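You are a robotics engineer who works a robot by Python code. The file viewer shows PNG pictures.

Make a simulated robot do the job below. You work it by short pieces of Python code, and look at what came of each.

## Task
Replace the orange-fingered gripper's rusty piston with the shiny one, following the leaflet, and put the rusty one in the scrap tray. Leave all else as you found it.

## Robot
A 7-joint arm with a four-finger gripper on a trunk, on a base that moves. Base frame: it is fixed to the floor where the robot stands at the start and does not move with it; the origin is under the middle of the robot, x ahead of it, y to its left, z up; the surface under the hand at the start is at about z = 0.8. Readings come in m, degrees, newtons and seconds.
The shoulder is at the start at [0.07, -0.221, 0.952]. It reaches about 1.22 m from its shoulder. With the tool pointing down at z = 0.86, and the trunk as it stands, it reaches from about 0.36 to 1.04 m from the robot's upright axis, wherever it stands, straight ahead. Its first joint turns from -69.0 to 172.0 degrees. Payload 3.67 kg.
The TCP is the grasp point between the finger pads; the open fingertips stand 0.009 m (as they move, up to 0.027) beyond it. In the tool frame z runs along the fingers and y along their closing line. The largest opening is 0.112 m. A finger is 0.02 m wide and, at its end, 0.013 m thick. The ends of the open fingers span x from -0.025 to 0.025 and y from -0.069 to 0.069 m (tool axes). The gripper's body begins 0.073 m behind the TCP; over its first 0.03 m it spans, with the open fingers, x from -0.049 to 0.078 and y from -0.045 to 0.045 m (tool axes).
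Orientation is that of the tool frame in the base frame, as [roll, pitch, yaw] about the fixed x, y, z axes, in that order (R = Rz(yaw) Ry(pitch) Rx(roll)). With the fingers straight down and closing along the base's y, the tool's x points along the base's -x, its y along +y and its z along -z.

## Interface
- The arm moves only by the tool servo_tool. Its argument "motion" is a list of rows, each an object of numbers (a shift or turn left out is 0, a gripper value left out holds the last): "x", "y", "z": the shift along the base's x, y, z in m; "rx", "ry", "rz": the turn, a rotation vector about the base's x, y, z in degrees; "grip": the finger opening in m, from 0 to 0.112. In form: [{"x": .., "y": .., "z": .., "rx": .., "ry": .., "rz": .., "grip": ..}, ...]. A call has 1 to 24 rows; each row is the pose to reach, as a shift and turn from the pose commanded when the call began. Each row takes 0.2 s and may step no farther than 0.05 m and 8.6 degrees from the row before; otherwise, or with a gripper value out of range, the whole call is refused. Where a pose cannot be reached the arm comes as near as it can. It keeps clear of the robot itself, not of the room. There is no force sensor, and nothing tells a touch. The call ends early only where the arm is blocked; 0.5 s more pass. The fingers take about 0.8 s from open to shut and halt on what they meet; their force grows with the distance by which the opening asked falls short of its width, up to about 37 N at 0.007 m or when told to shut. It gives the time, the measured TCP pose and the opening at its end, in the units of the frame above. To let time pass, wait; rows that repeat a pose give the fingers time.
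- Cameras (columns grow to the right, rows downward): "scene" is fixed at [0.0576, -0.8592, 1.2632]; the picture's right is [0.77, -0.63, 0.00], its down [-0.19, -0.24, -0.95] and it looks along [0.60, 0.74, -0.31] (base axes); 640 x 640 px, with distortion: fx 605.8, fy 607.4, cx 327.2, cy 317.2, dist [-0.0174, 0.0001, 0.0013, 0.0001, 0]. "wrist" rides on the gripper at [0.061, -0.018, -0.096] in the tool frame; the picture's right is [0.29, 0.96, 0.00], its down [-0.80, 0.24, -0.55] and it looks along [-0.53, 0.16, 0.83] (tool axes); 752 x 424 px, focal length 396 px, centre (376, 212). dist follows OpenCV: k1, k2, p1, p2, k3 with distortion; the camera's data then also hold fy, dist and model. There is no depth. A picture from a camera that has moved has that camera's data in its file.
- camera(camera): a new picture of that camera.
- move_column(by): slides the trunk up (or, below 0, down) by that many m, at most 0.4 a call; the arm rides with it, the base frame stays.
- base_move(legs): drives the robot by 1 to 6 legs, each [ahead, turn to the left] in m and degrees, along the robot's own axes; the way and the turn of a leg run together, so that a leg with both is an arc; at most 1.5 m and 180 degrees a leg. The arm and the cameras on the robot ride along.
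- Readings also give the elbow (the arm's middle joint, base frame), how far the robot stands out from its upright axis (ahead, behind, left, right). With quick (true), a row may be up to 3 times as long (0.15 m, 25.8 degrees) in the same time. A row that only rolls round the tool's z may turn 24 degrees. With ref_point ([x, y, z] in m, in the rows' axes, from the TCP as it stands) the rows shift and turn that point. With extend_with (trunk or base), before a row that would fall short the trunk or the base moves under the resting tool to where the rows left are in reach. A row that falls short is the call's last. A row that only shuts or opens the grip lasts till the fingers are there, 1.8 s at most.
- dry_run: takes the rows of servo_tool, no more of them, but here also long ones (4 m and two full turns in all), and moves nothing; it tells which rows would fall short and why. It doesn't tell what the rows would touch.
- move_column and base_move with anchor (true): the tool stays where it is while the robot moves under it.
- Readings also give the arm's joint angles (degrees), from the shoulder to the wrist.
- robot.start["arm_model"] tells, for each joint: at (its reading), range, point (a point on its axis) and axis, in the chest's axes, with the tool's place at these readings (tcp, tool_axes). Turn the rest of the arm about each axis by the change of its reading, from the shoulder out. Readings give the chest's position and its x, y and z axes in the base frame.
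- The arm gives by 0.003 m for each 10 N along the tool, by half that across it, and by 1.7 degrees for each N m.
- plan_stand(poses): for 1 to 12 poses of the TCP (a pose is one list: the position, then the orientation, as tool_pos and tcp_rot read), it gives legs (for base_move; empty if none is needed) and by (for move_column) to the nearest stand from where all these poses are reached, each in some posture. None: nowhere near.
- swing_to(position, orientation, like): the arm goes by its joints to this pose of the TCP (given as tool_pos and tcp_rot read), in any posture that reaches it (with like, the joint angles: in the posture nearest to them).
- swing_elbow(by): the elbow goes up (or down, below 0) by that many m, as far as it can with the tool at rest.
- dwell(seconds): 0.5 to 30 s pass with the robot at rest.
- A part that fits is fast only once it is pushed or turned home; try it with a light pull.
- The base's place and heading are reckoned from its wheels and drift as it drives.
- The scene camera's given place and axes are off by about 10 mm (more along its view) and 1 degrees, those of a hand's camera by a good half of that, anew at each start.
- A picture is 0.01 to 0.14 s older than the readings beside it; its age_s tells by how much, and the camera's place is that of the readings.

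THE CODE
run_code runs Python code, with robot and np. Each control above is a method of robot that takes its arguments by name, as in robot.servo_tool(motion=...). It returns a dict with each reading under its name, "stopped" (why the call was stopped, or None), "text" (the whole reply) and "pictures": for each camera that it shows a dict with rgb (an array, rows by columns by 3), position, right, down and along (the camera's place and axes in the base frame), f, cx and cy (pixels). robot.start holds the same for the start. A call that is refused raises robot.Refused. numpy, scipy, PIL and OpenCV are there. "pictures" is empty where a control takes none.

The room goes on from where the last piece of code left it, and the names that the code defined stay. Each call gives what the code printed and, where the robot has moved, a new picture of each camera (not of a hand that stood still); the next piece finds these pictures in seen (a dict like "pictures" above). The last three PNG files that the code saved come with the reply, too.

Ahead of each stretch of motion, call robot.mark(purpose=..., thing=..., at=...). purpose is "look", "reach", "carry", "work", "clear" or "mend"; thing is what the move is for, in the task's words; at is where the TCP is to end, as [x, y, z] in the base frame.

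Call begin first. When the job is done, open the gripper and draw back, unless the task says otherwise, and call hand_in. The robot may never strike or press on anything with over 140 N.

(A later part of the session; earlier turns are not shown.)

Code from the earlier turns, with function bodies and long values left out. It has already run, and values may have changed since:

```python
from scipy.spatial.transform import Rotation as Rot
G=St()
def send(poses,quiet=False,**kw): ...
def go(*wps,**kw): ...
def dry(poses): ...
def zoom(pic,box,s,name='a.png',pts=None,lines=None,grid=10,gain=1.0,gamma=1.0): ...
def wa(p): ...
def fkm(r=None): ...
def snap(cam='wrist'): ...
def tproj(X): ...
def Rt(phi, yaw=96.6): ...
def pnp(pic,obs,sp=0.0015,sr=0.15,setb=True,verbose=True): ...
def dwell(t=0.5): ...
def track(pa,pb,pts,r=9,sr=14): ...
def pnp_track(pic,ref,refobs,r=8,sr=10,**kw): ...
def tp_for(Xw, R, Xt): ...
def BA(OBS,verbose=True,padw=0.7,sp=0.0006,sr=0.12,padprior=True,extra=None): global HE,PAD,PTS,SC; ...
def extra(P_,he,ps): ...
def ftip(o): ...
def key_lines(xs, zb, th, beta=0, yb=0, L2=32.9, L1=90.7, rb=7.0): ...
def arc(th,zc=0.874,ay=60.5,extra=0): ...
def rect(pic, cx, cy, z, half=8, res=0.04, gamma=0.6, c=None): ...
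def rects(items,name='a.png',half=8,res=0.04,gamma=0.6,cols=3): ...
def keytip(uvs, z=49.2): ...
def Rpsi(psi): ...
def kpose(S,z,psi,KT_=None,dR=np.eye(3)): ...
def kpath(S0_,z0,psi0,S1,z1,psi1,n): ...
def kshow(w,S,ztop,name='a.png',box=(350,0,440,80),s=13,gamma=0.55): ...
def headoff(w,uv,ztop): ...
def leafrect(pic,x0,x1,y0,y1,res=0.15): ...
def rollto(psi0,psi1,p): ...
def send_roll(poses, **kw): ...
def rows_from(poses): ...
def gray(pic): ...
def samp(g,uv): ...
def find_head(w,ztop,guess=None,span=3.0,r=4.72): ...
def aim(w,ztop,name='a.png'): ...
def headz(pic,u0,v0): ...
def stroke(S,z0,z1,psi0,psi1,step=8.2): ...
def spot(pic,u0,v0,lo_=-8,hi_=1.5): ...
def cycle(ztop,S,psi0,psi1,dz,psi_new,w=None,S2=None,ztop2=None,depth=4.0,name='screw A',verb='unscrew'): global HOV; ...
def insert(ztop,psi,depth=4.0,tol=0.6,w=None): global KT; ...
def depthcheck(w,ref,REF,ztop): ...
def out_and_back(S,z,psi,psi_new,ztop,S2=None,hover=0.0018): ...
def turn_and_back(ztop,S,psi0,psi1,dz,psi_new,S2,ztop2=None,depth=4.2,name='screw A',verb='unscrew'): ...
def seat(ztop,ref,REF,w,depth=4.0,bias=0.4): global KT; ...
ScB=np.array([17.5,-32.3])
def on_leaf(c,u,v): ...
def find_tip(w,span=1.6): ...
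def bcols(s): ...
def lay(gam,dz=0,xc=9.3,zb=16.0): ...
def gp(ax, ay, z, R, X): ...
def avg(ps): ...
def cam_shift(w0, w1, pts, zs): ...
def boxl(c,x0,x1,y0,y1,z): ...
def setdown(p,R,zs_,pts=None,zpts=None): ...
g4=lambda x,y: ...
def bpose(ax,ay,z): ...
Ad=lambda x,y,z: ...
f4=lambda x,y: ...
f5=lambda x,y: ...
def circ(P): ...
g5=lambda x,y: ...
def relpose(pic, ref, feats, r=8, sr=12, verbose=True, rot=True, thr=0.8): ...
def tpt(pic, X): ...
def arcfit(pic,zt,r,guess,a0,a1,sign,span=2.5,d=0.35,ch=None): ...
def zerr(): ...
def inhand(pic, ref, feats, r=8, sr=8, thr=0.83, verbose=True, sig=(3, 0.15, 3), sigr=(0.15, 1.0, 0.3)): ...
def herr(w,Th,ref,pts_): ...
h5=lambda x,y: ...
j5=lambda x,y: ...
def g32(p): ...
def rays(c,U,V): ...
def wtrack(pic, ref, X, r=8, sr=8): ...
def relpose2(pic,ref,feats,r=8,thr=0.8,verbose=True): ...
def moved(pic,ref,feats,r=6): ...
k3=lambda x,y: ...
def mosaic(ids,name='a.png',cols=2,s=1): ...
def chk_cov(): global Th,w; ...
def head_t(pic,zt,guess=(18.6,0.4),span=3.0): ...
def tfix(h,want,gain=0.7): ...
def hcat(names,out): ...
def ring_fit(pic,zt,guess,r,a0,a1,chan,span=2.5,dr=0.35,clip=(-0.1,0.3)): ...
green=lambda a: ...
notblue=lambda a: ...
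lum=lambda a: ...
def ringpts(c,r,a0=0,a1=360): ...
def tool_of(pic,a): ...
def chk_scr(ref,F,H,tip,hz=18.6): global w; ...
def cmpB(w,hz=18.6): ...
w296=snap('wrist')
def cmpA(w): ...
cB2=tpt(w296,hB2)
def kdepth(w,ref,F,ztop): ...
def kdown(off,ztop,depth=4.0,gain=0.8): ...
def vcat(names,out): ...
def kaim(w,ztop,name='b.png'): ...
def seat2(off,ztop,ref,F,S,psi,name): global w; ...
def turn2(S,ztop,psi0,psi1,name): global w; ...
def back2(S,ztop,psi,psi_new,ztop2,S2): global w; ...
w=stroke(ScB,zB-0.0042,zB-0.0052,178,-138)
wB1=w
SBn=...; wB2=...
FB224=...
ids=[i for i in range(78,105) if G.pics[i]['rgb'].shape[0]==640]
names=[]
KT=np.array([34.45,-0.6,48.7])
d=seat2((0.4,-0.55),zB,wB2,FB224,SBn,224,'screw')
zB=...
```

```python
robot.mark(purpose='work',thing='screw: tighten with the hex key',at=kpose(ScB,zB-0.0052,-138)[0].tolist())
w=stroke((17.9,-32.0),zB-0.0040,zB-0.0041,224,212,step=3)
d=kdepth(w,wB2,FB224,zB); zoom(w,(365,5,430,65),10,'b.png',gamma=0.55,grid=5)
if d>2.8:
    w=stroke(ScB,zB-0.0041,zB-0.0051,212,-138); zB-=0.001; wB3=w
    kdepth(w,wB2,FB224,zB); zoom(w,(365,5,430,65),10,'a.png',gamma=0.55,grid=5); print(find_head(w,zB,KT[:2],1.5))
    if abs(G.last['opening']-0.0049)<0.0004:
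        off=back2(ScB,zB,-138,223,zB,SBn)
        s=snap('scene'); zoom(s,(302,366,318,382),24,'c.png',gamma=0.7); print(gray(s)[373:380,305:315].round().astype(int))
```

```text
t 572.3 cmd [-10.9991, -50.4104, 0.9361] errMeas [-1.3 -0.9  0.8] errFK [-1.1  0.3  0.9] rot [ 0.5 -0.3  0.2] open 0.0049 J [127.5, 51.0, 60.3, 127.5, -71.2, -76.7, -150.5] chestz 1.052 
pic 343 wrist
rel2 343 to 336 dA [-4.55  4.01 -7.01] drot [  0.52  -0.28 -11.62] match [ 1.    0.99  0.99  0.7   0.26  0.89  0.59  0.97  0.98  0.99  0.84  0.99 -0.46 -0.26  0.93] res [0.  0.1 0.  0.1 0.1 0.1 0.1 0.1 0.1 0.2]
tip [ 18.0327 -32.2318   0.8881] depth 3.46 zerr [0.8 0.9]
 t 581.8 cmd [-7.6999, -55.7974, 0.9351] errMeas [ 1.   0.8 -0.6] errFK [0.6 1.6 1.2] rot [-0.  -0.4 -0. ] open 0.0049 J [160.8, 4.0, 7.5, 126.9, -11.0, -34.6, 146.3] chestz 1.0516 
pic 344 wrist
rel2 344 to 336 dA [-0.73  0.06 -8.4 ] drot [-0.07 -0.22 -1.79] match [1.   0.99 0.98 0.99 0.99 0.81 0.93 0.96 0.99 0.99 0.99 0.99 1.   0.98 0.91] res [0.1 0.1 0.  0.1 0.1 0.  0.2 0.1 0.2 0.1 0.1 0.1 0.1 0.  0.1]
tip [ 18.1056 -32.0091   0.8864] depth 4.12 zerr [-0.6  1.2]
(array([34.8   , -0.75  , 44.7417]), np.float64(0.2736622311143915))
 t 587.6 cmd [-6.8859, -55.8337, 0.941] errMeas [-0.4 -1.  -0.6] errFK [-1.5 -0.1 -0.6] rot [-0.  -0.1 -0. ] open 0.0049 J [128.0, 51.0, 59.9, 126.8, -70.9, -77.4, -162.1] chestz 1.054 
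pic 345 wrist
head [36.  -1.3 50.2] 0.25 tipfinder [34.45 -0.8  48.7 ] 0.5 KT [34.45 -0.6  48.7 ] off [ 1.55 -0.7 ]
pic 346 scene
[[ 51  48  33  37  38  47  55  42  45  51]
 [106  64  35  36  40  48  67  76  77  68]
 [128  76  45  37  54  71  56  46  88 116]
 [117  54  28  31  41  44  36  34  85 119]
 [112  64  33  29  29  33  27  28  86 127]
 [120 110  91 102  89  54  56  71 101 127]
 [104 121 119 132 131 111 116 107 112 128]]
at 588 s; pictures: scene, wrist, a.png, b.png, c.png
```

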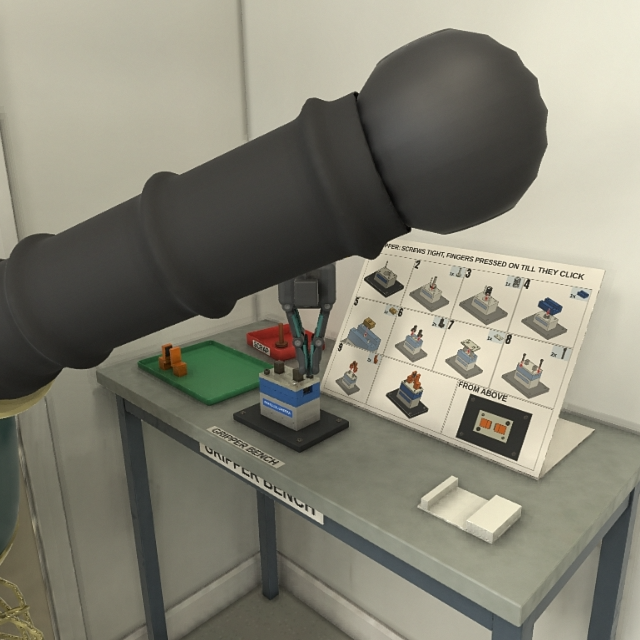

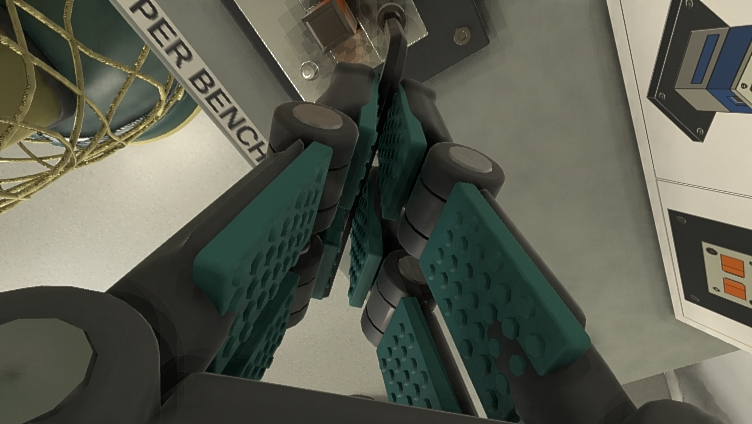

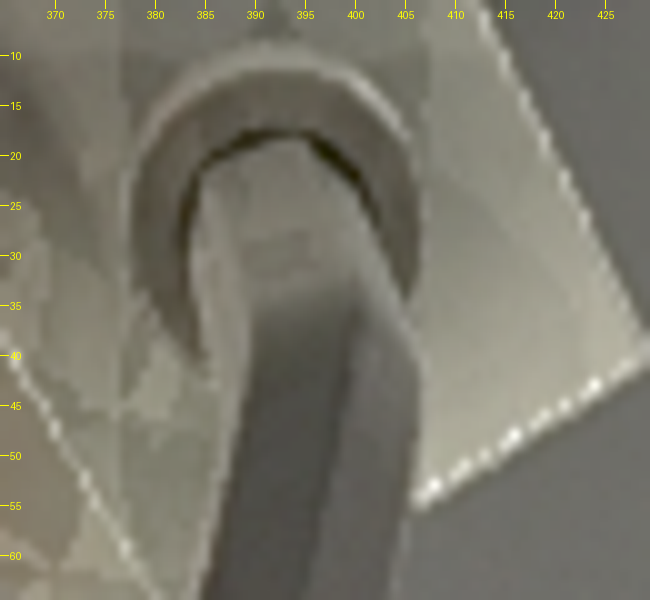

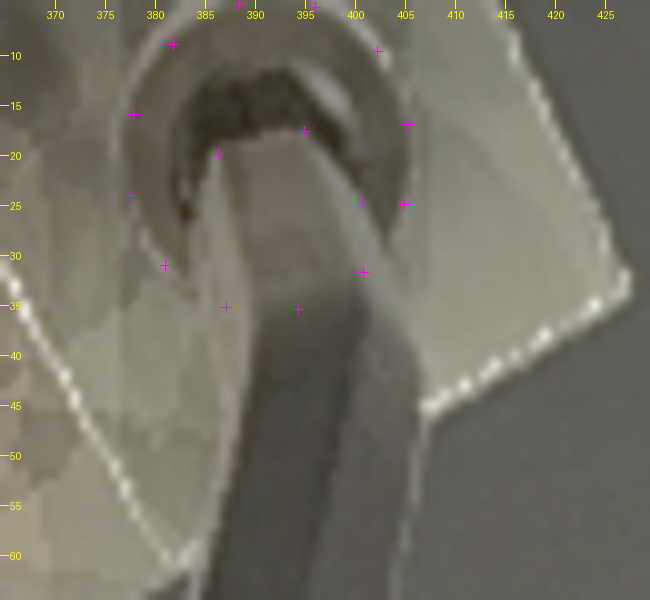

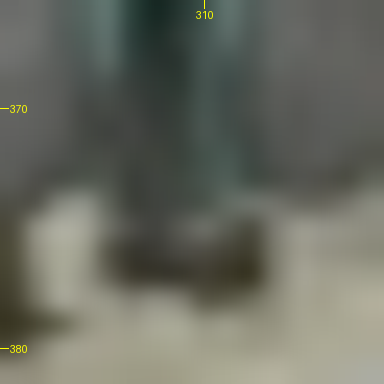

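```python
KT=np.array([34.55,-0.75,48.7])
p_=G.p+G.R@np.array([1.45,-0.55,0])/1000*0.7; p_[2]-=0.0005
go(dict(p=p_,n=1)); w=snap('wrist'); off=kaim(w,zB)
if np.linalg.norm(off)<0.9:
    d=seat2(off*0.7,zB,wB2,FB224,SBn,223,'screw'); zoom(w,(365,5,430,65),10,'a.png',gamma=0.55,grid=5)
```

```text
t 588.0 cmd [-6.4062, -54.8599, 0.9405] errMeas [-1.2 -1.9 -0. ] errFK [-2.  -0.2 -1. ] rot [-0.  -0.1 -0.1] open 0.0049 J [127.9, 50.9, 59.9, 126.8, -70.9, -77.3, -162.0] chestz 1.054 
pic 347 wrist
head [35.2  -0.6  49.49] 0.27 tipfinder [34.71 -0.75 48.7 ] 0.5 KT [34.55 -0.75 48.7 ] off [0.65 0.15]
 t 589.4 cmd [-6.0827, -54.673, 0.9352] errMeas [-1.1  0.1  0.4] errFK [-1.1 -0.  -0.5] rot [ 0.1 -0.1  0. ] open 0.0049 J [127.6, 50.8, 59.6, 126.8, -71.3, -76.8, -162.0] chestz 1.054 
pic 348 wrist
rel2 348 to 336 dA [-0.33 -0.44 -8.52] drot [ 0.1  -0.11 -0.87] match [0.99 1.   0.98 0.99 0.99 0.89 0.95 0.95 0.99 0.99 0.99 1.   0.99 0.99 0.89] res [0.  0.1 0.1 0.1 0.  0.1 0.  0.  0.1 0.1 0.1 0.1 0.1 0.1 0.1]
tip [ 17.9996 -31.7762   0.8863] depth 4.21 zerr [ 0.4 -0.5]
at 589 s; pictures: scene, wrist, b.png, a.png
```

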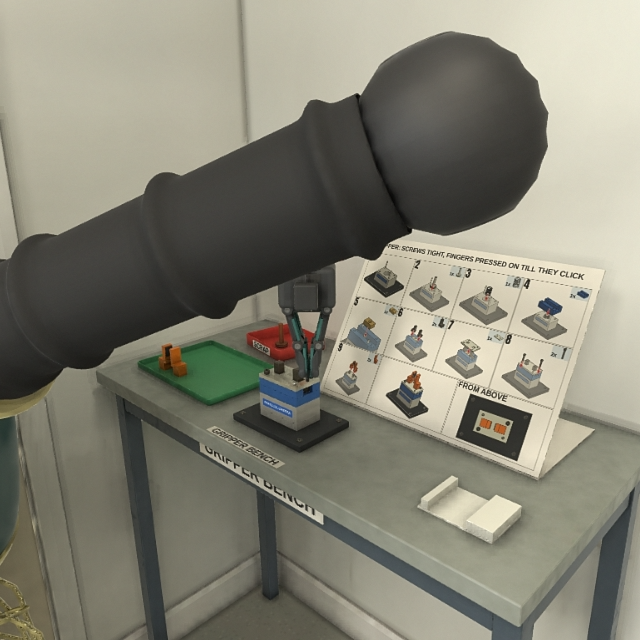

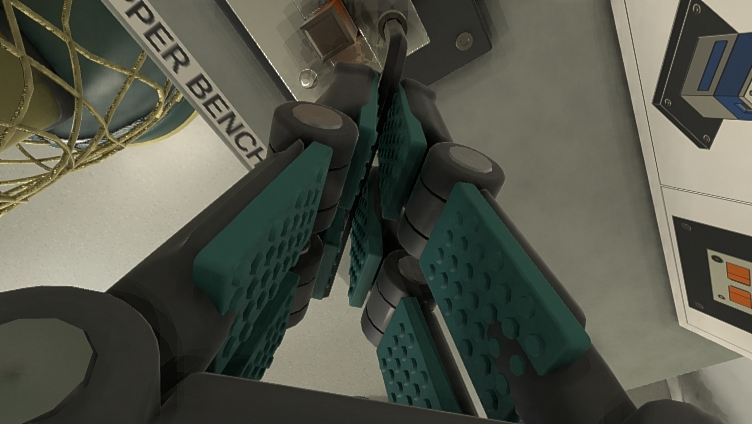

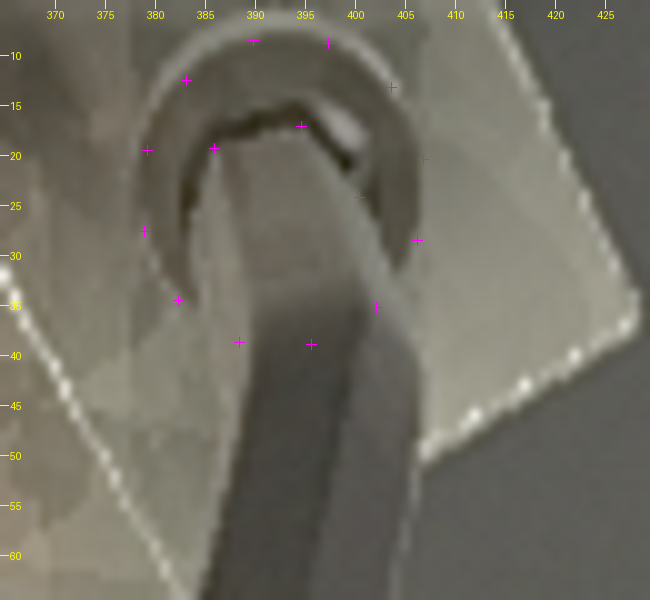

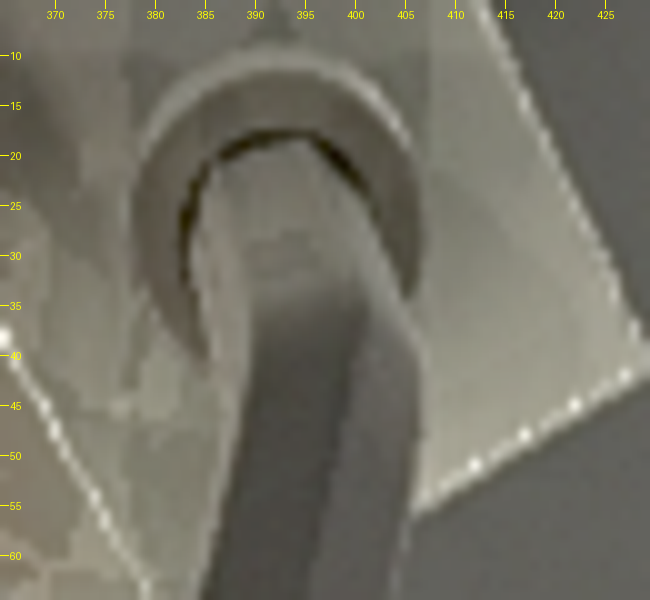

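```python
def windup(w,tag=''):
    r=G.last; Rm=Rot.from_euler('xyz',r['tcp_rot'],degrees=True).as_matrix(); a_,b_=fkm(r)
    y1=(Rot.from_matrix(Rm@G.R.T).as_rotvec(degrees=True))[2]; y2=(Rot.from_matrix(b_@G.R.T).as_rotvec(degrees=True))[2]
    dp=G.R.T@(0.5*(np.array(r['tool_pos'])+a_)-G.p)*1000
    tr=track(wB3,w,[(392,40),(395,62),(326,292),(372,150)],6,6)
    print(tag,'yaw lag',round(y1,2),round(y2,2),'dp tool',dp.round(1),'open',r['opening'],'key px',(tr[:,:2]-np.array([(392,40),(395,62),(326,292),(372,150)])).round(1).tolist(),tr[:,2].round(2))
    return 0.5*(y1+y2),r['opening']
robot.mark(purpose='work',thing='screw: tighten with the hex key',at=kpose(ScB,zB-0.0052,-138)[0].tolist())
w=stroke(ScB,zB-0.0041,zB-0.0049,223,-62); windup(w,'-62')
s=snap('scene'); zoom(s,(302,366,318,382),24,'t1.png',gamma=0.7,grid=5); zoom(G.pics[81],(302,366,318,382),24,'t2.png',gamma=0.7,grid=5); hcat(['t1.png','t2.png'],'c.png')
print(gray(s)[372:380,305:315].round().astype(int)); print(spot(s,310,374,-3,2),spot(G.pics[81],310,374,-3,2))
zoom(w,(365,5,430,65),10,'a.png',gamma=0.55,grid=5)
```

```text
t 597.0 cmd [34.3825, -62.4537, 0.9343] errMeas [ 0.   1.1 -0. ] errFK [0.4 1.  0.3] rot [-0.1 -0.1 -0.1] open 0.0049 J [154.0, 18.7, 17.7, 121.2, -36.3, -43.6, 92.2] chestz 1.0521 
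pic 349 wrist
-62 yaw lag 0.1 -0.05 dp tool [ 0.8  0.7 -0.1] open 0.0049 key px [[0.1, -0.7], [6.0, 6.0], [0.2, -0.5], [-0.0, -0.1]] [0.98 0.89 0.91 0.98]
pic 350 scene
[[106  99 100  99  35  28  28  91 107 104]
 [121 121 109  89  34  26  26  73 107 106]
 [121 131  91  68  32  27  25  51  86 109]
 [127 131  83  48  52  64  53  46  83 113]
 [115 117  78  37  46  49  44  41  77 110]
 [102 108  70  26  37  38  33  37  71 112]
 [100 104  87  40  36  30  36  59  95 117]
 [ 96 103  96  85  84  79  82  87  99 119]]
(np.float64(373.62), [29, 30, 28, 28, 58, 47]) (np.float64(374.0), [56, 47, 47, 19, 53, 49])
at 597 s; pictures: scene, wrist, c.png, a.png
```

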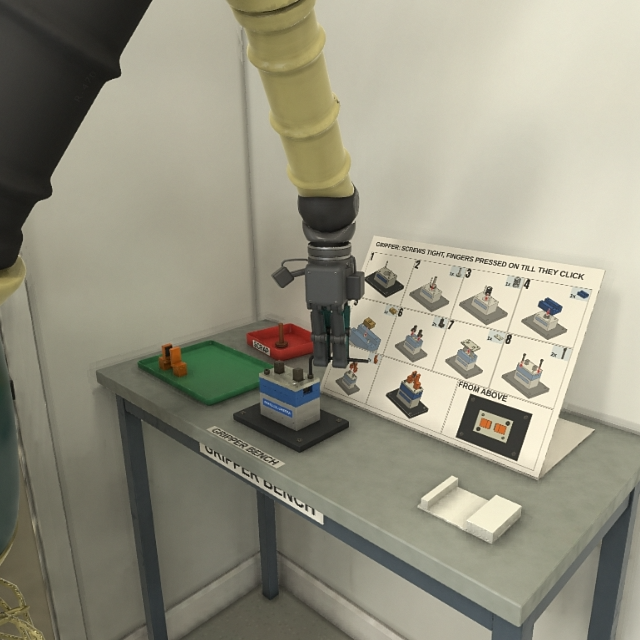

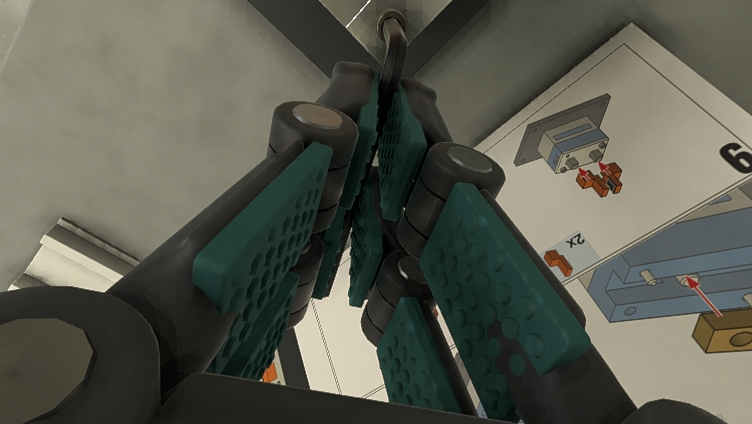

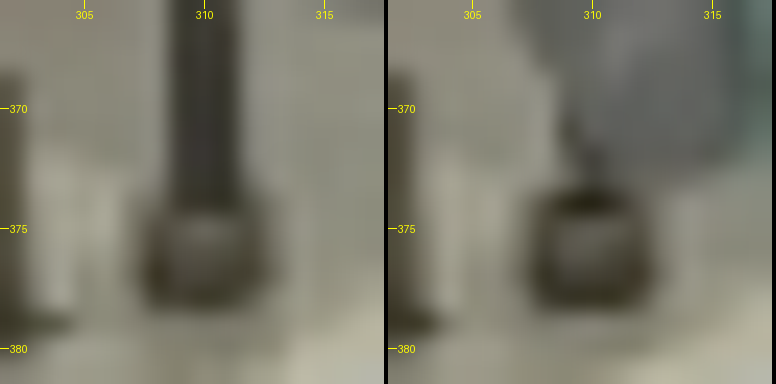

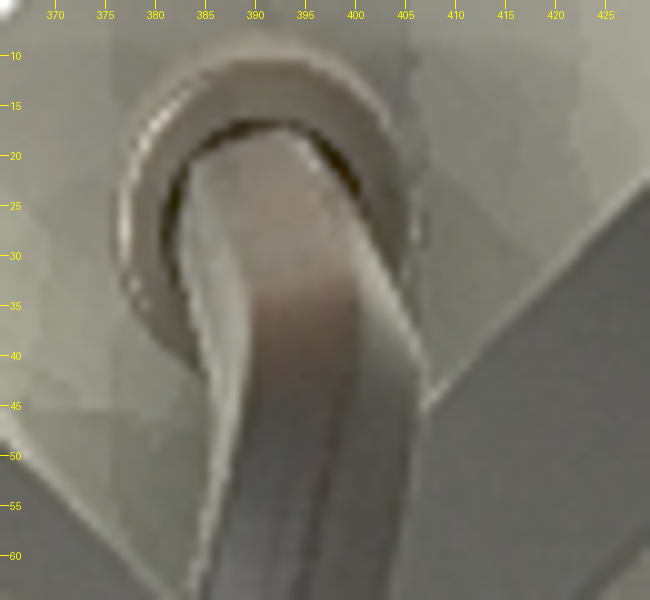

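```python
def creep(S,z,psi,psi_end,step=11,lag=0.7,op=0.0052):
    global w
    while psi>psi_end+1e-6:
        pn=max(psi-step,psi_end)
        send(kpath(S,z,psi,S,z,pn,2),quiet=True); psi=pn
        w=_snapq(); y,o=windup(w,f'psi {psi}')
        if y>lag or o>op: break
    return psi
import io,contextlib
def _snapq():
    with contextlib.redirect_stdout(io.StringIO()): return snap('wrist')
psiB=creep(ScB,zB-0.0050,-62,-138)
print(psiB,G.last['joint angles'],G.last["joints allow a turn about the tool's z of"])
zoom(w,(300,0,440,320),3,'a.png',gamma=0.55,grid=20)
```

```text
psi -73 yaw lag -0.1 -0.19 dp tool [ 0.   0.7 -1.3] open 0.0049 key px [[0.1, -0.8], [6.0, 6.0], [0.2, -0.8], [0.0, -0.0]] [0.98 0.88 0.91 0.97]
psi -84 yaw lag 0.1 0.06 dp tool [ 0.9 -0.1 -0.1] open 0.0049 key px [[0.2, -0.7], [6.0, 6.0], [0.2, -0.7], [0.0, 0.0]] [0.98 0.87 0.93 0.97]
psi -95 yaw lag 0.1 0.08 dp tool [ 0.4 -0.2 -0.2] open 0.0049 key px [[0.2, -0.8], [0.0, 1.1], [0.2, -0.8], [0.0, -0.0]] [0.98 0.95 0.95 0.98]
psi -106 yaw lag -0.1 0.04 dp tool [ 0.1 -0.3 -0.4] open 0.0049 key px [[0.2, -0.7], [0.0, 0.9], [0.2, -0.8], [0.0, -0.1]] [0.98 0.97 0.97 0.97]
psi -117 yaw lag -0.0 -0.03 dp tool [ 0.3 -0.1 -0.8] open 0.0049 key px [[0.1, -0.4], [-0.0, 0.7], [0.2, -0.7], [-0.0, -0.1]] [0.99 0.97 0.97 0.98]
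psi -128 yaw lag -0.2 -0.22 dp tool [ 0.9 -0.5 -0. ] open 0.0049 key px [[0.1, -0.0], [1.0, -3.0], [0.3, -0.6], [-0.0, 0.0]] [0.99 0.97 0.97 0.98]
psi -138 yaw lag 0.0 -0.02 dp tool [ 0.4 -0.3 -0. ] open 0.0049 key px [[0.0, -0.1], [1.0, -3.0], [-0.0, -0.4], [-0.0, -0.0]] [1.   0.97 0.97 1.  ]
-138 [160.7, 2.2, 6.3, 126.8, -7.2, -34.4, 142.6] [60.0, -360.0]
at 602 s; pictures: scene, wrist, a.png
```

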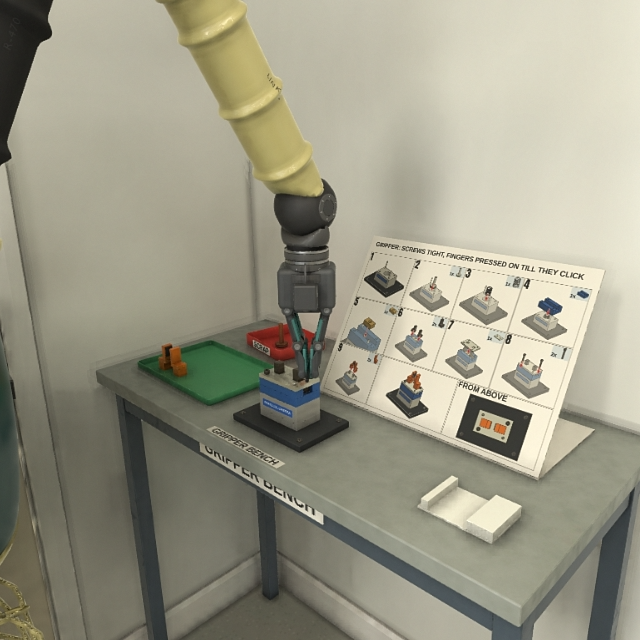

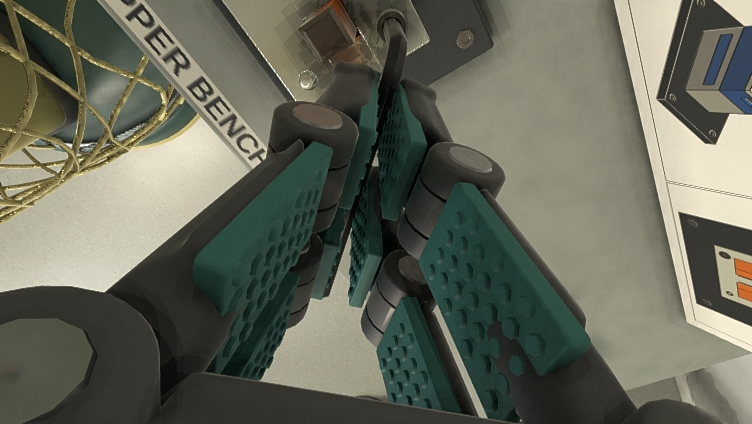

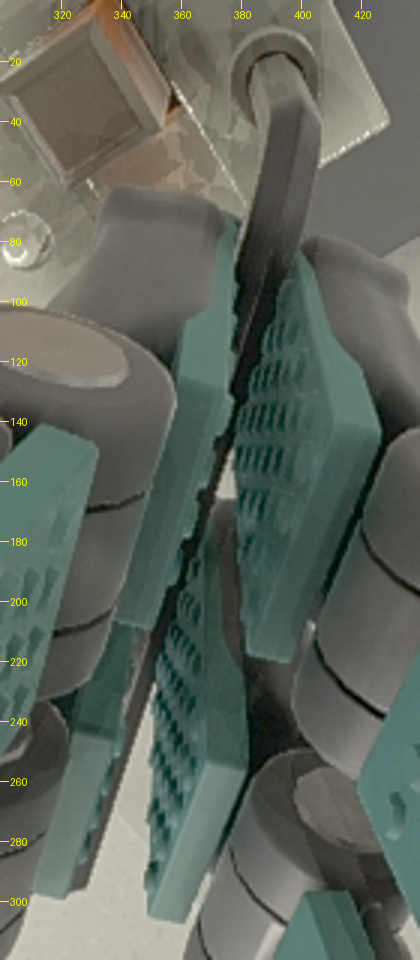

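```python
r_=dry(kpath(ScB,zB-0.0052,-138,ScB,zB-0.0052,-190,7))
if 'every row' in r_['text']:
    psiB=creep(ScB,zB-0.0052,-138,-190,step=8.7)
print(psiB,G.last['joint angles'],G.last["joints allow a turn about the tool's z of"])
zoom(w,(300,0,440,320),3,'a.png',gamma=0.55,grid=20)
```

```text
every row is in reach
psi -146.7 yaw lag -0.1 -0.04 dp tool [ 0.  -1.  -0.6] open 0.0049 key px [[0.3, 0.2], [-0.0, 0.8], [0.1, -0.8], [-0.0, -0.0]] [0.97 0.97 0.98 0.99]
psi -155.39999999999998 yaw lag 0.2 0.14 dp tool [-0.  -0.5  0.4] open 0.0049 key px [[0.2, -0.4], [0.1, 0.3], [-0.0, -0.5], [-0.0, 0.2]] [0.97 0.97 0.96 0.96]
psi -164.09999999999997 yaw lag 0.3 0.42 dp tool [-0.3 -0.9  0.1] open 0.0049 key px [[0.3, -0.8], [-0.1, -0.2], [0.0, -0.3], [0.0, 0.3]] [0.98 0.97 0.97 0.87]
psi -172.79999999999995 yaw lag 0.2 0.22 dp tool [ 0.9 -1.2 -0.4] open 0.0049 key px [[0.3, -0.9], [-0.2, -0.4], [0.1, -0.2], [-0.0, 0.1]] [0.98 0.95 0.97 0.96]
psi -181.49999999999994 yaw lag 0.3 0.27 dp tool [ 0.4 -1.2 -0.1] open 0.0049 key px [[0.3, -1.2], [1.0, -5.0], [0.2, -0.1], [-0.0, 0.3]] [0.97 0.95 0.94 0.89]
psi -190 yaw lag 0.3 0.27 dp tool [ 0.9 -1.4 -0.6] open 0.0049 key px [[0.4, -0.9], [1.0, -4.7], [-6.0, -4.0], [-0.0, 0.1]] [0.95 0.94 0.76 0.93]
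-190 [162.7, -14.0, 0.9, 127.9, 22.1, -36.3, 170.1] [0.0, -360.0]
at 607 s; pictures: scene, wrist, a.png
```

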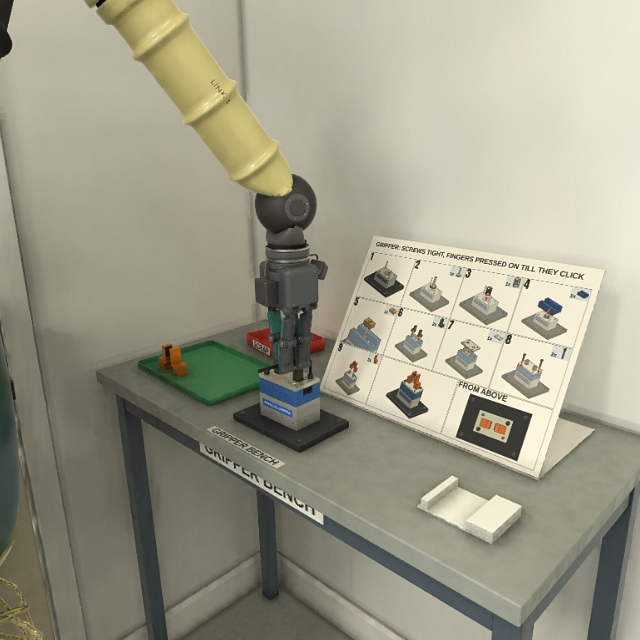

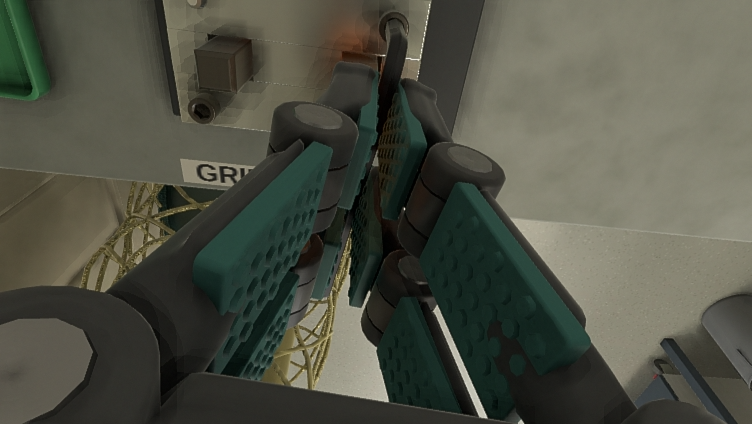

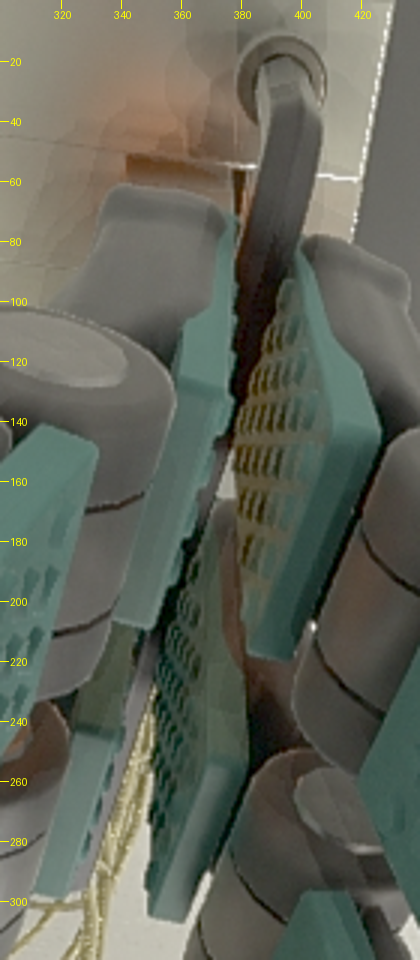

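```python
zB=0.8895
KT=np.array([34.7,-0.2,48.7])
robot.mark(purpose='reach',thing='screw with the hex key',at=kpose(SBn,zB-0.004,-9)[0].tolist())
w=out_and_back(ScB,0.8853,-189.3,-9,zB,(17.7,-32.1),hover=0.0022); off=kaim(w,zB); wB5=w
s=snap('scene'); zoom(s,(302,366,318,382),24,'t1.png',gamma=0.7,grid=5); zoom(G.pics[79],(302,366,318,382),24,'t2.png',gamma=0.7,grid=5); hcat(['t1.png','t2.png'],'c.png')
print(gray(s)[372:380,305:315].round().astype(int)); print(spot(s,310,374,-3,2),spot(G.pics[79],310,374,-3,2))
zoom(w,(0,0,752,424),2,'a.png',grid=50)
```

```text
t 611.0 cmd [52.0041, -37.3307, 0.9404] errMeas [1.2 0.6 0.3] errFK [1.3 0.2 1.1] rot [ 0.1  0.2 -0.2] open 0.0049 J [148.7, 24.9, 27.5, 118.4, -45.6, -51.2, 49.3] chestz 1.0525 
pic 364 wrist
head [35.7  -0.25 51.6 ] 0.25 tipfinder [34.3 -0.8 48.7] 0.5 KT [34.7 -0.2 48.7] off [ 1.   -0.05]
pic 365 scene
[[113 104 103 107  98  31  26  32 109 104]
 [130 124 114  96  72  32  26  31 110 107]
 [126 136  96  43  22  23  31  26  75 109]
 [127 133  82  42  48  51  50  44  86 112]
 [117 120  78  40  59  58  46  42  85 113]
 [102 104  69  30  40  40  35  33  78 120]
 [102 104  85  40  31  31  32  46  88 119]
 [ 98 100  94  90  91  87  86  85  98 118]]
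(np.float64(373.94), [43, 46, 40, 25, 50, 55]) (np.float64(374.12), [108, 110, 90, 26, 62, 56])
at 611 s; pictures: scene, wrist, b.png, c.png, a.png
```

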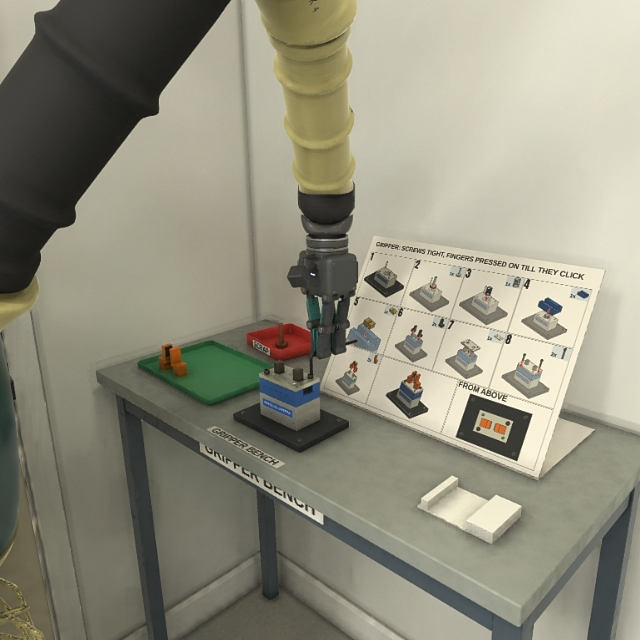

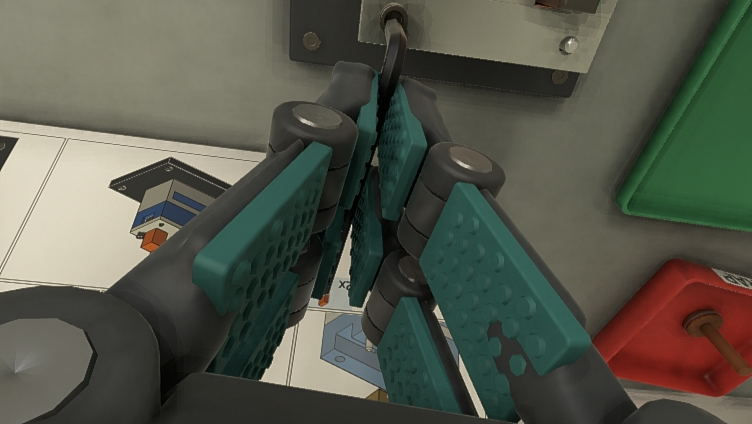

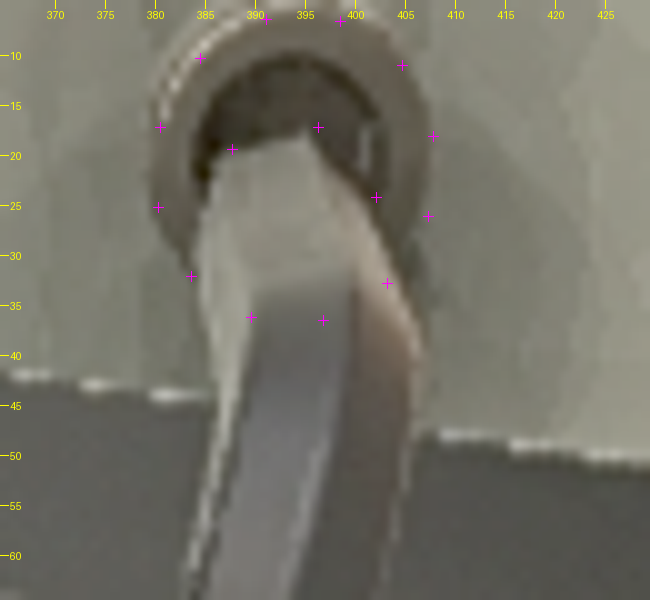

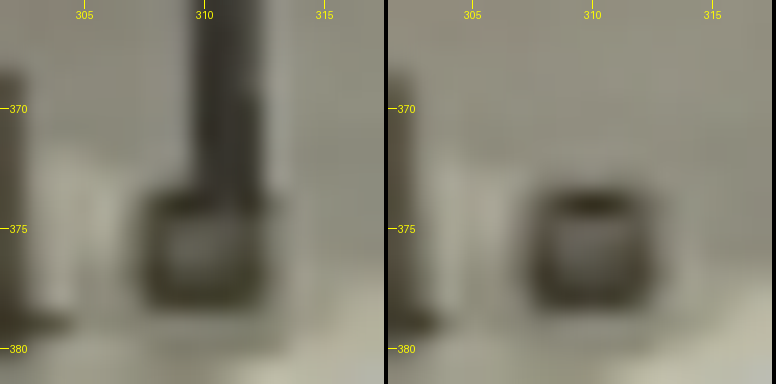

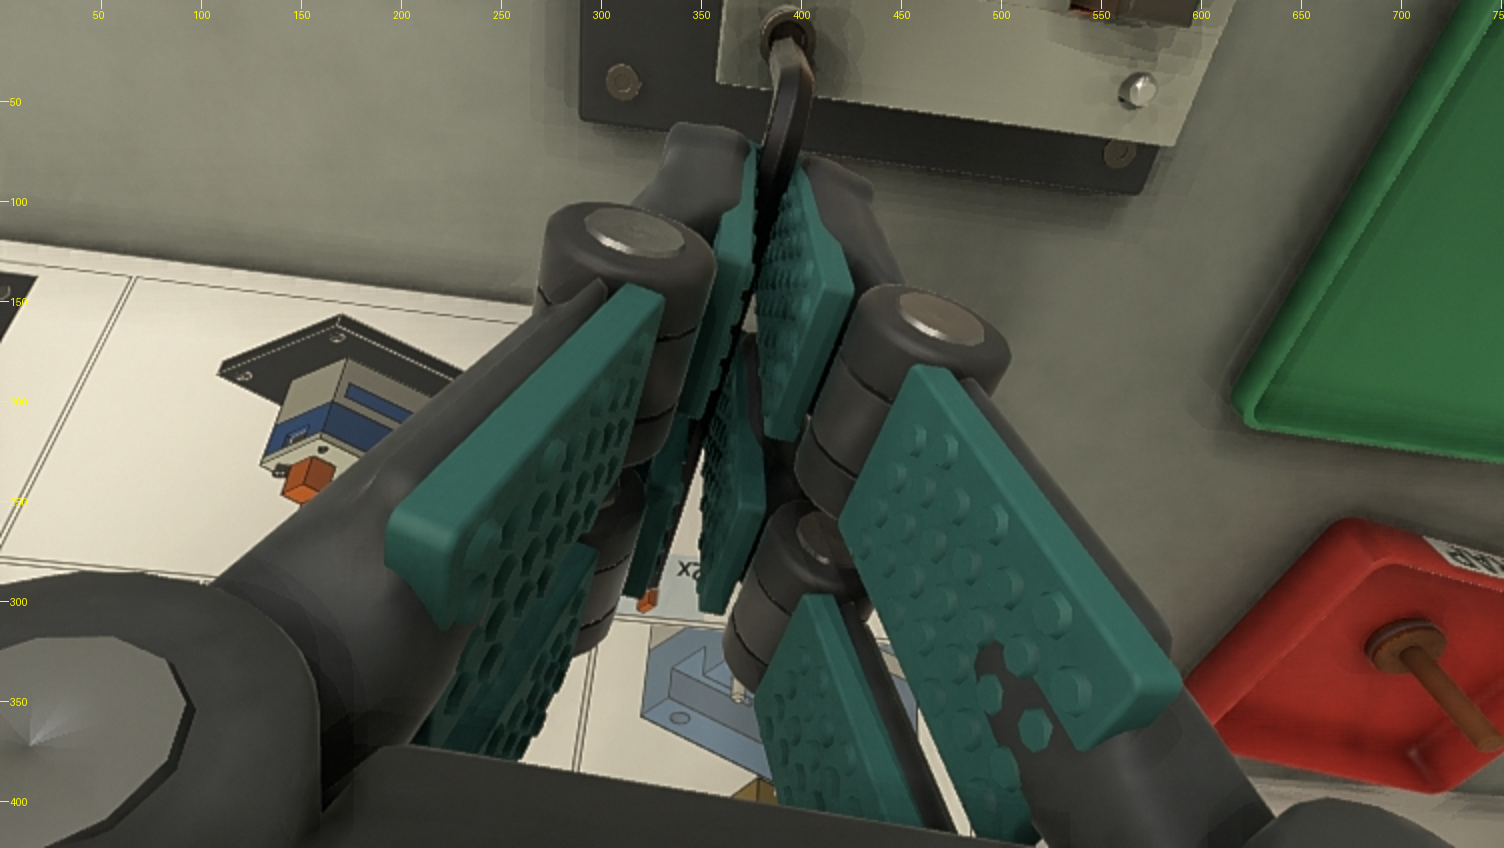

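```python
h_,_=find_head(wB5,zB,(35.7,-0.25),1); c_=tpt(wB5,h_); print(c_)
p80_=G.pics[80]; h2,_=find_head(p80_,0.8895,(33.3,0),2.5); c2=tpt(p80_,h2)
w345=G.pics[345]; h3,_=find_head(w345,0.8905,(36,-1.3),1); c3=tpt(w345,h3)
rects([(wB5,c_[0],c_[1],zB,51),(w345,c3[0],c3[1],0.8905,43),(w296,cB2[0],cB2[1],0.8935,22),(G.pics[43],*tpt(G.pics[43],find_head(G.pics[43],0.8895,(32.3,2),3)[0])[:2],0.8895,0)],'a.png',half=6,res=0.025,gamma=0.45,cols=4)
```

```text
[ 17.7708 -31.4178   0.8897]
at 611 s; pictures: a.png
```

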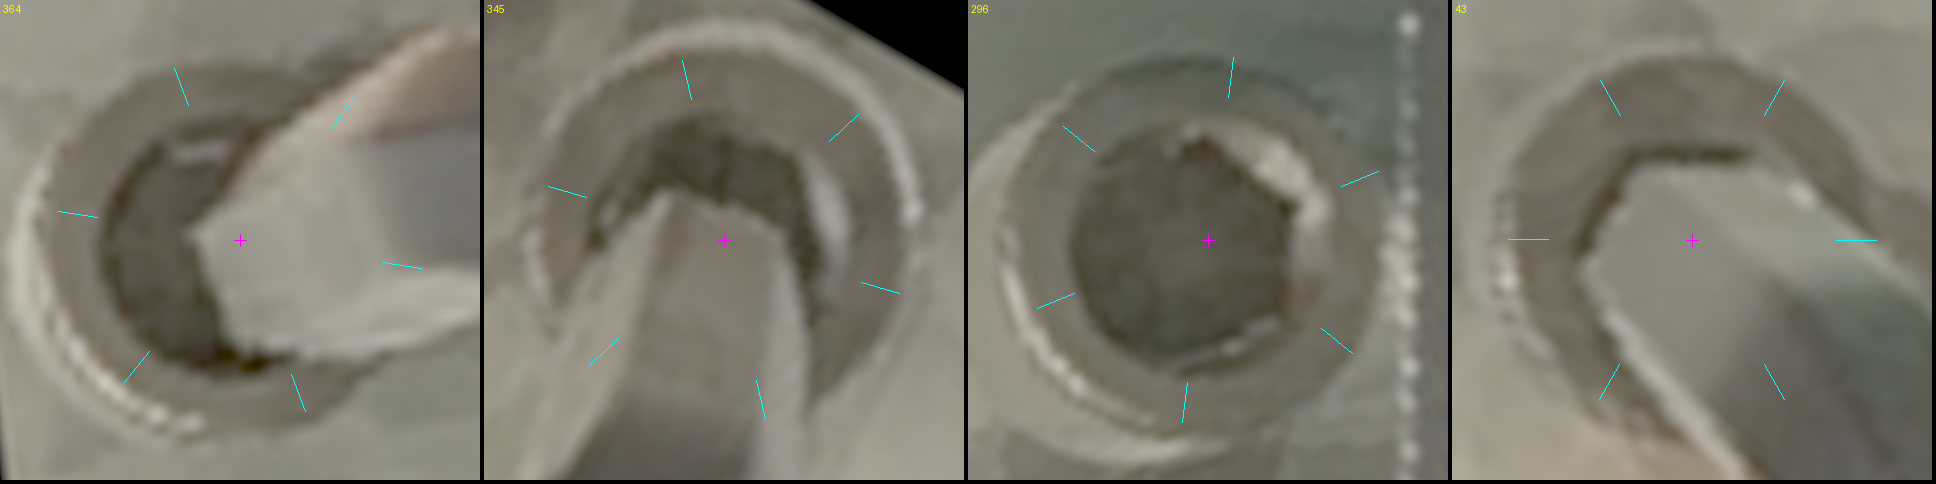

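```python
its=[]
for i in (334,363,362,361):
    pc=G.pics[i]; g_=tool_of(pc,(-17.4,32.1,0.8905)); hh,ss=find_head(pc,0.8905,g_[:2],2); cc=tpt(pc,hh); its.append((pc,cc[0],cc[1],0.8905,42))
rects(its,'a.png',half=6,res=0.025,gamma=0.45,cols=4)
names=[]
for k,i in enumerate([356,357,358,359,360,361,362,363]):
    zoom(G.pics[i],(374,5,412,45),12,f't{k}.png',gamma=0.5,grid=5); names.append(f't{k}.png')
hcat(names[:4],'r1.png'); hcat(names[4:],'r2.png'); vcat(['r1.png','r2.png'],'b.png')
```

```text
at 611 s; pictures: a.png, b.png
```

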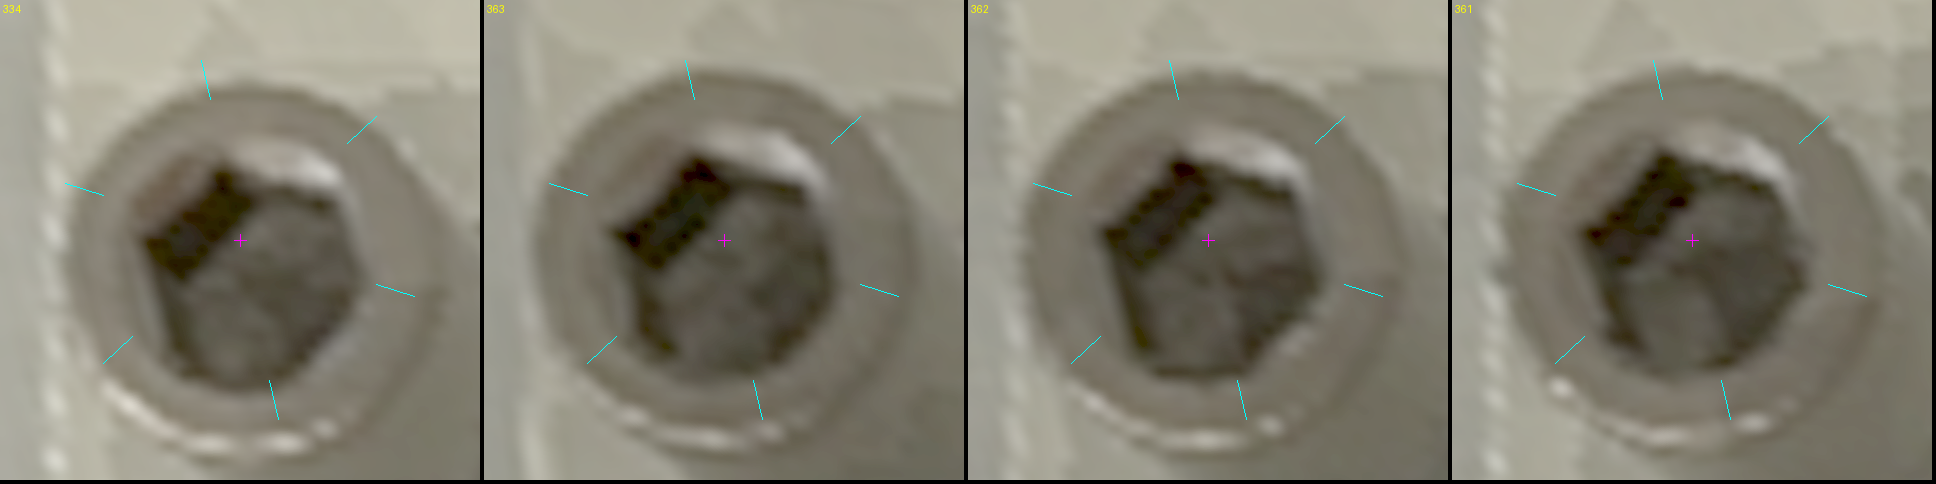

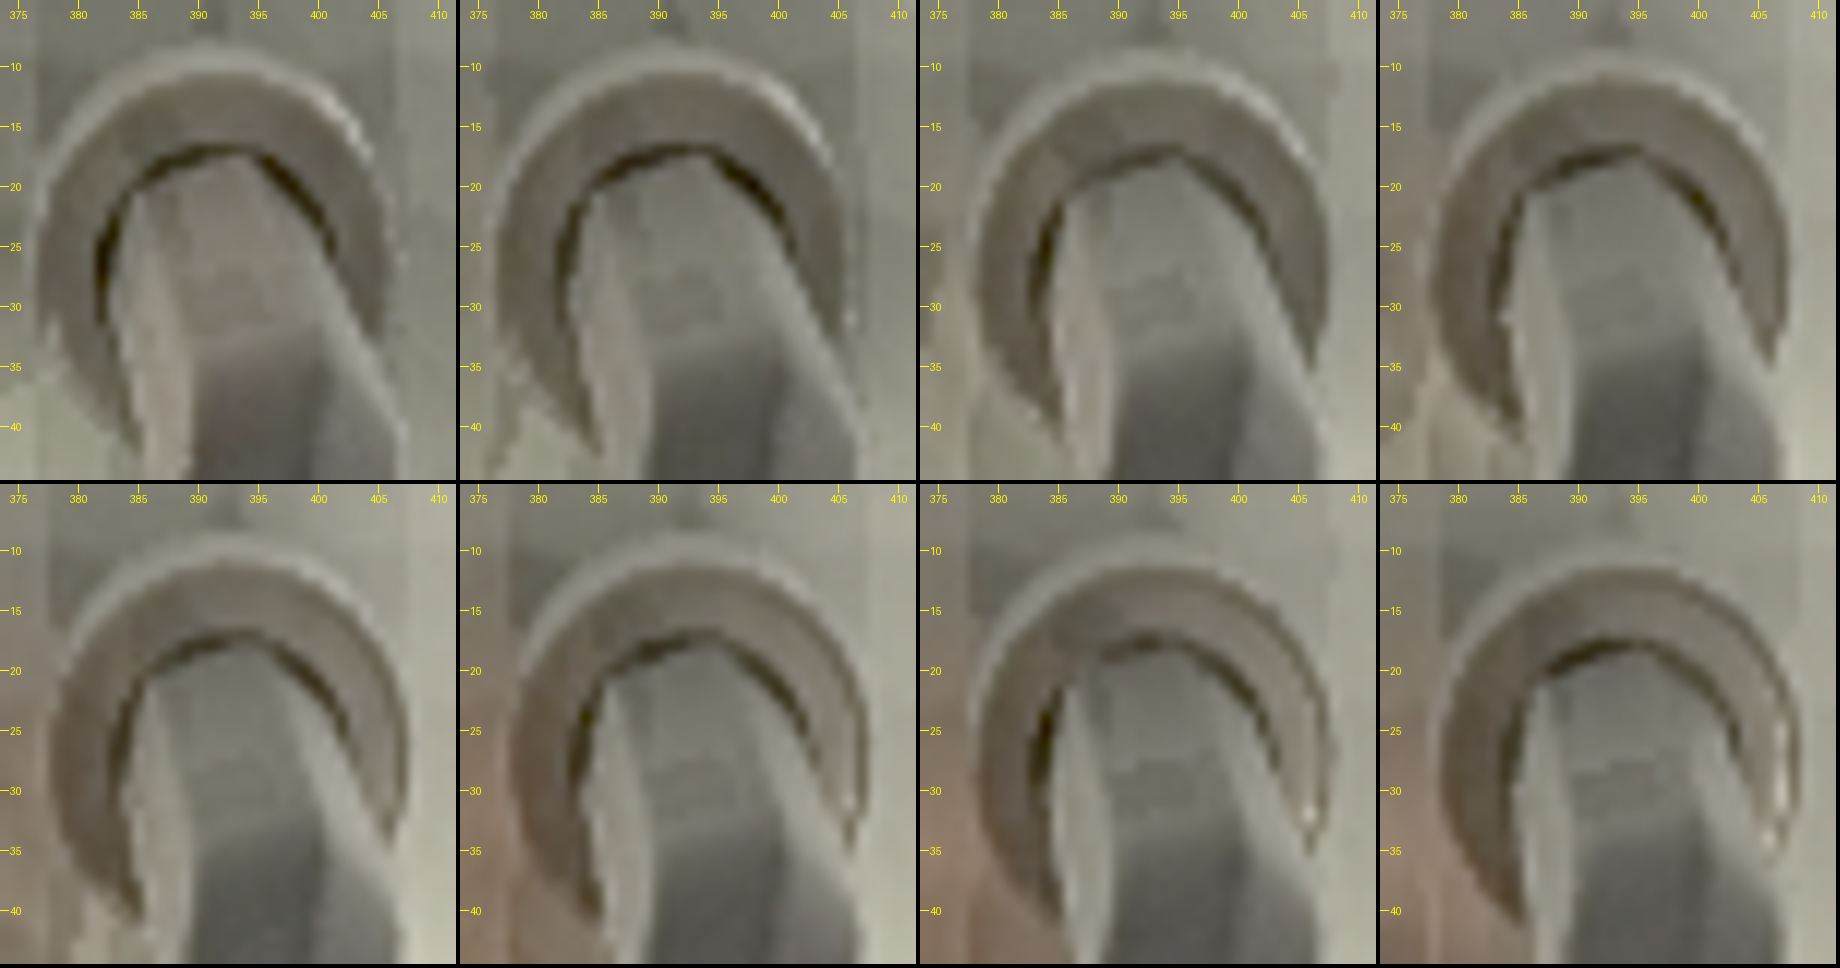

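```python
KT=np.array([34.4,-0.7,48.7])
Sx=(17.2,-31.9)
send(kpath(wa(G.p+G.R@KT/1000),0.8917,-9,Sx,0.8914,6,2)); w=snap('wrist'); off=kaim(w,zB); wB6=w
h_,_=find_head(w,zB,KT[:2],2.5); c_=tpt(w,h_)
rects([(wB5,*tpt(wB5,find_head(wB5,zB,(35.7,-0.25),1)[0])[:2],zB,5),(w,c_[0],c_[1],zB,5)],'a.png',half=6,res=0.025,gamma=0.45,cols=4)
```

```text
t 611.8 cmd [51.3384, -27.6081, 0.9401] errMeas [0.9 1.4 1. ] errFK [0.4 1.3 1.4] rot [-0.2  0.2  0.2] open 0.0049 J [146.9, 26.6, 31.0, 118.6, -48.8, -53.4, 37.8] chestz 1.0515 
pic 366 wrist
head [34.2  -0.45 51.82] 0.23 tipfinder [34.4 -0.7 48.7] 0.5 KT [34.4 -0.7 48.7] off [-0.2   0.25]
at 612 s; pictures: scene, wrist, b.png, a.png
```

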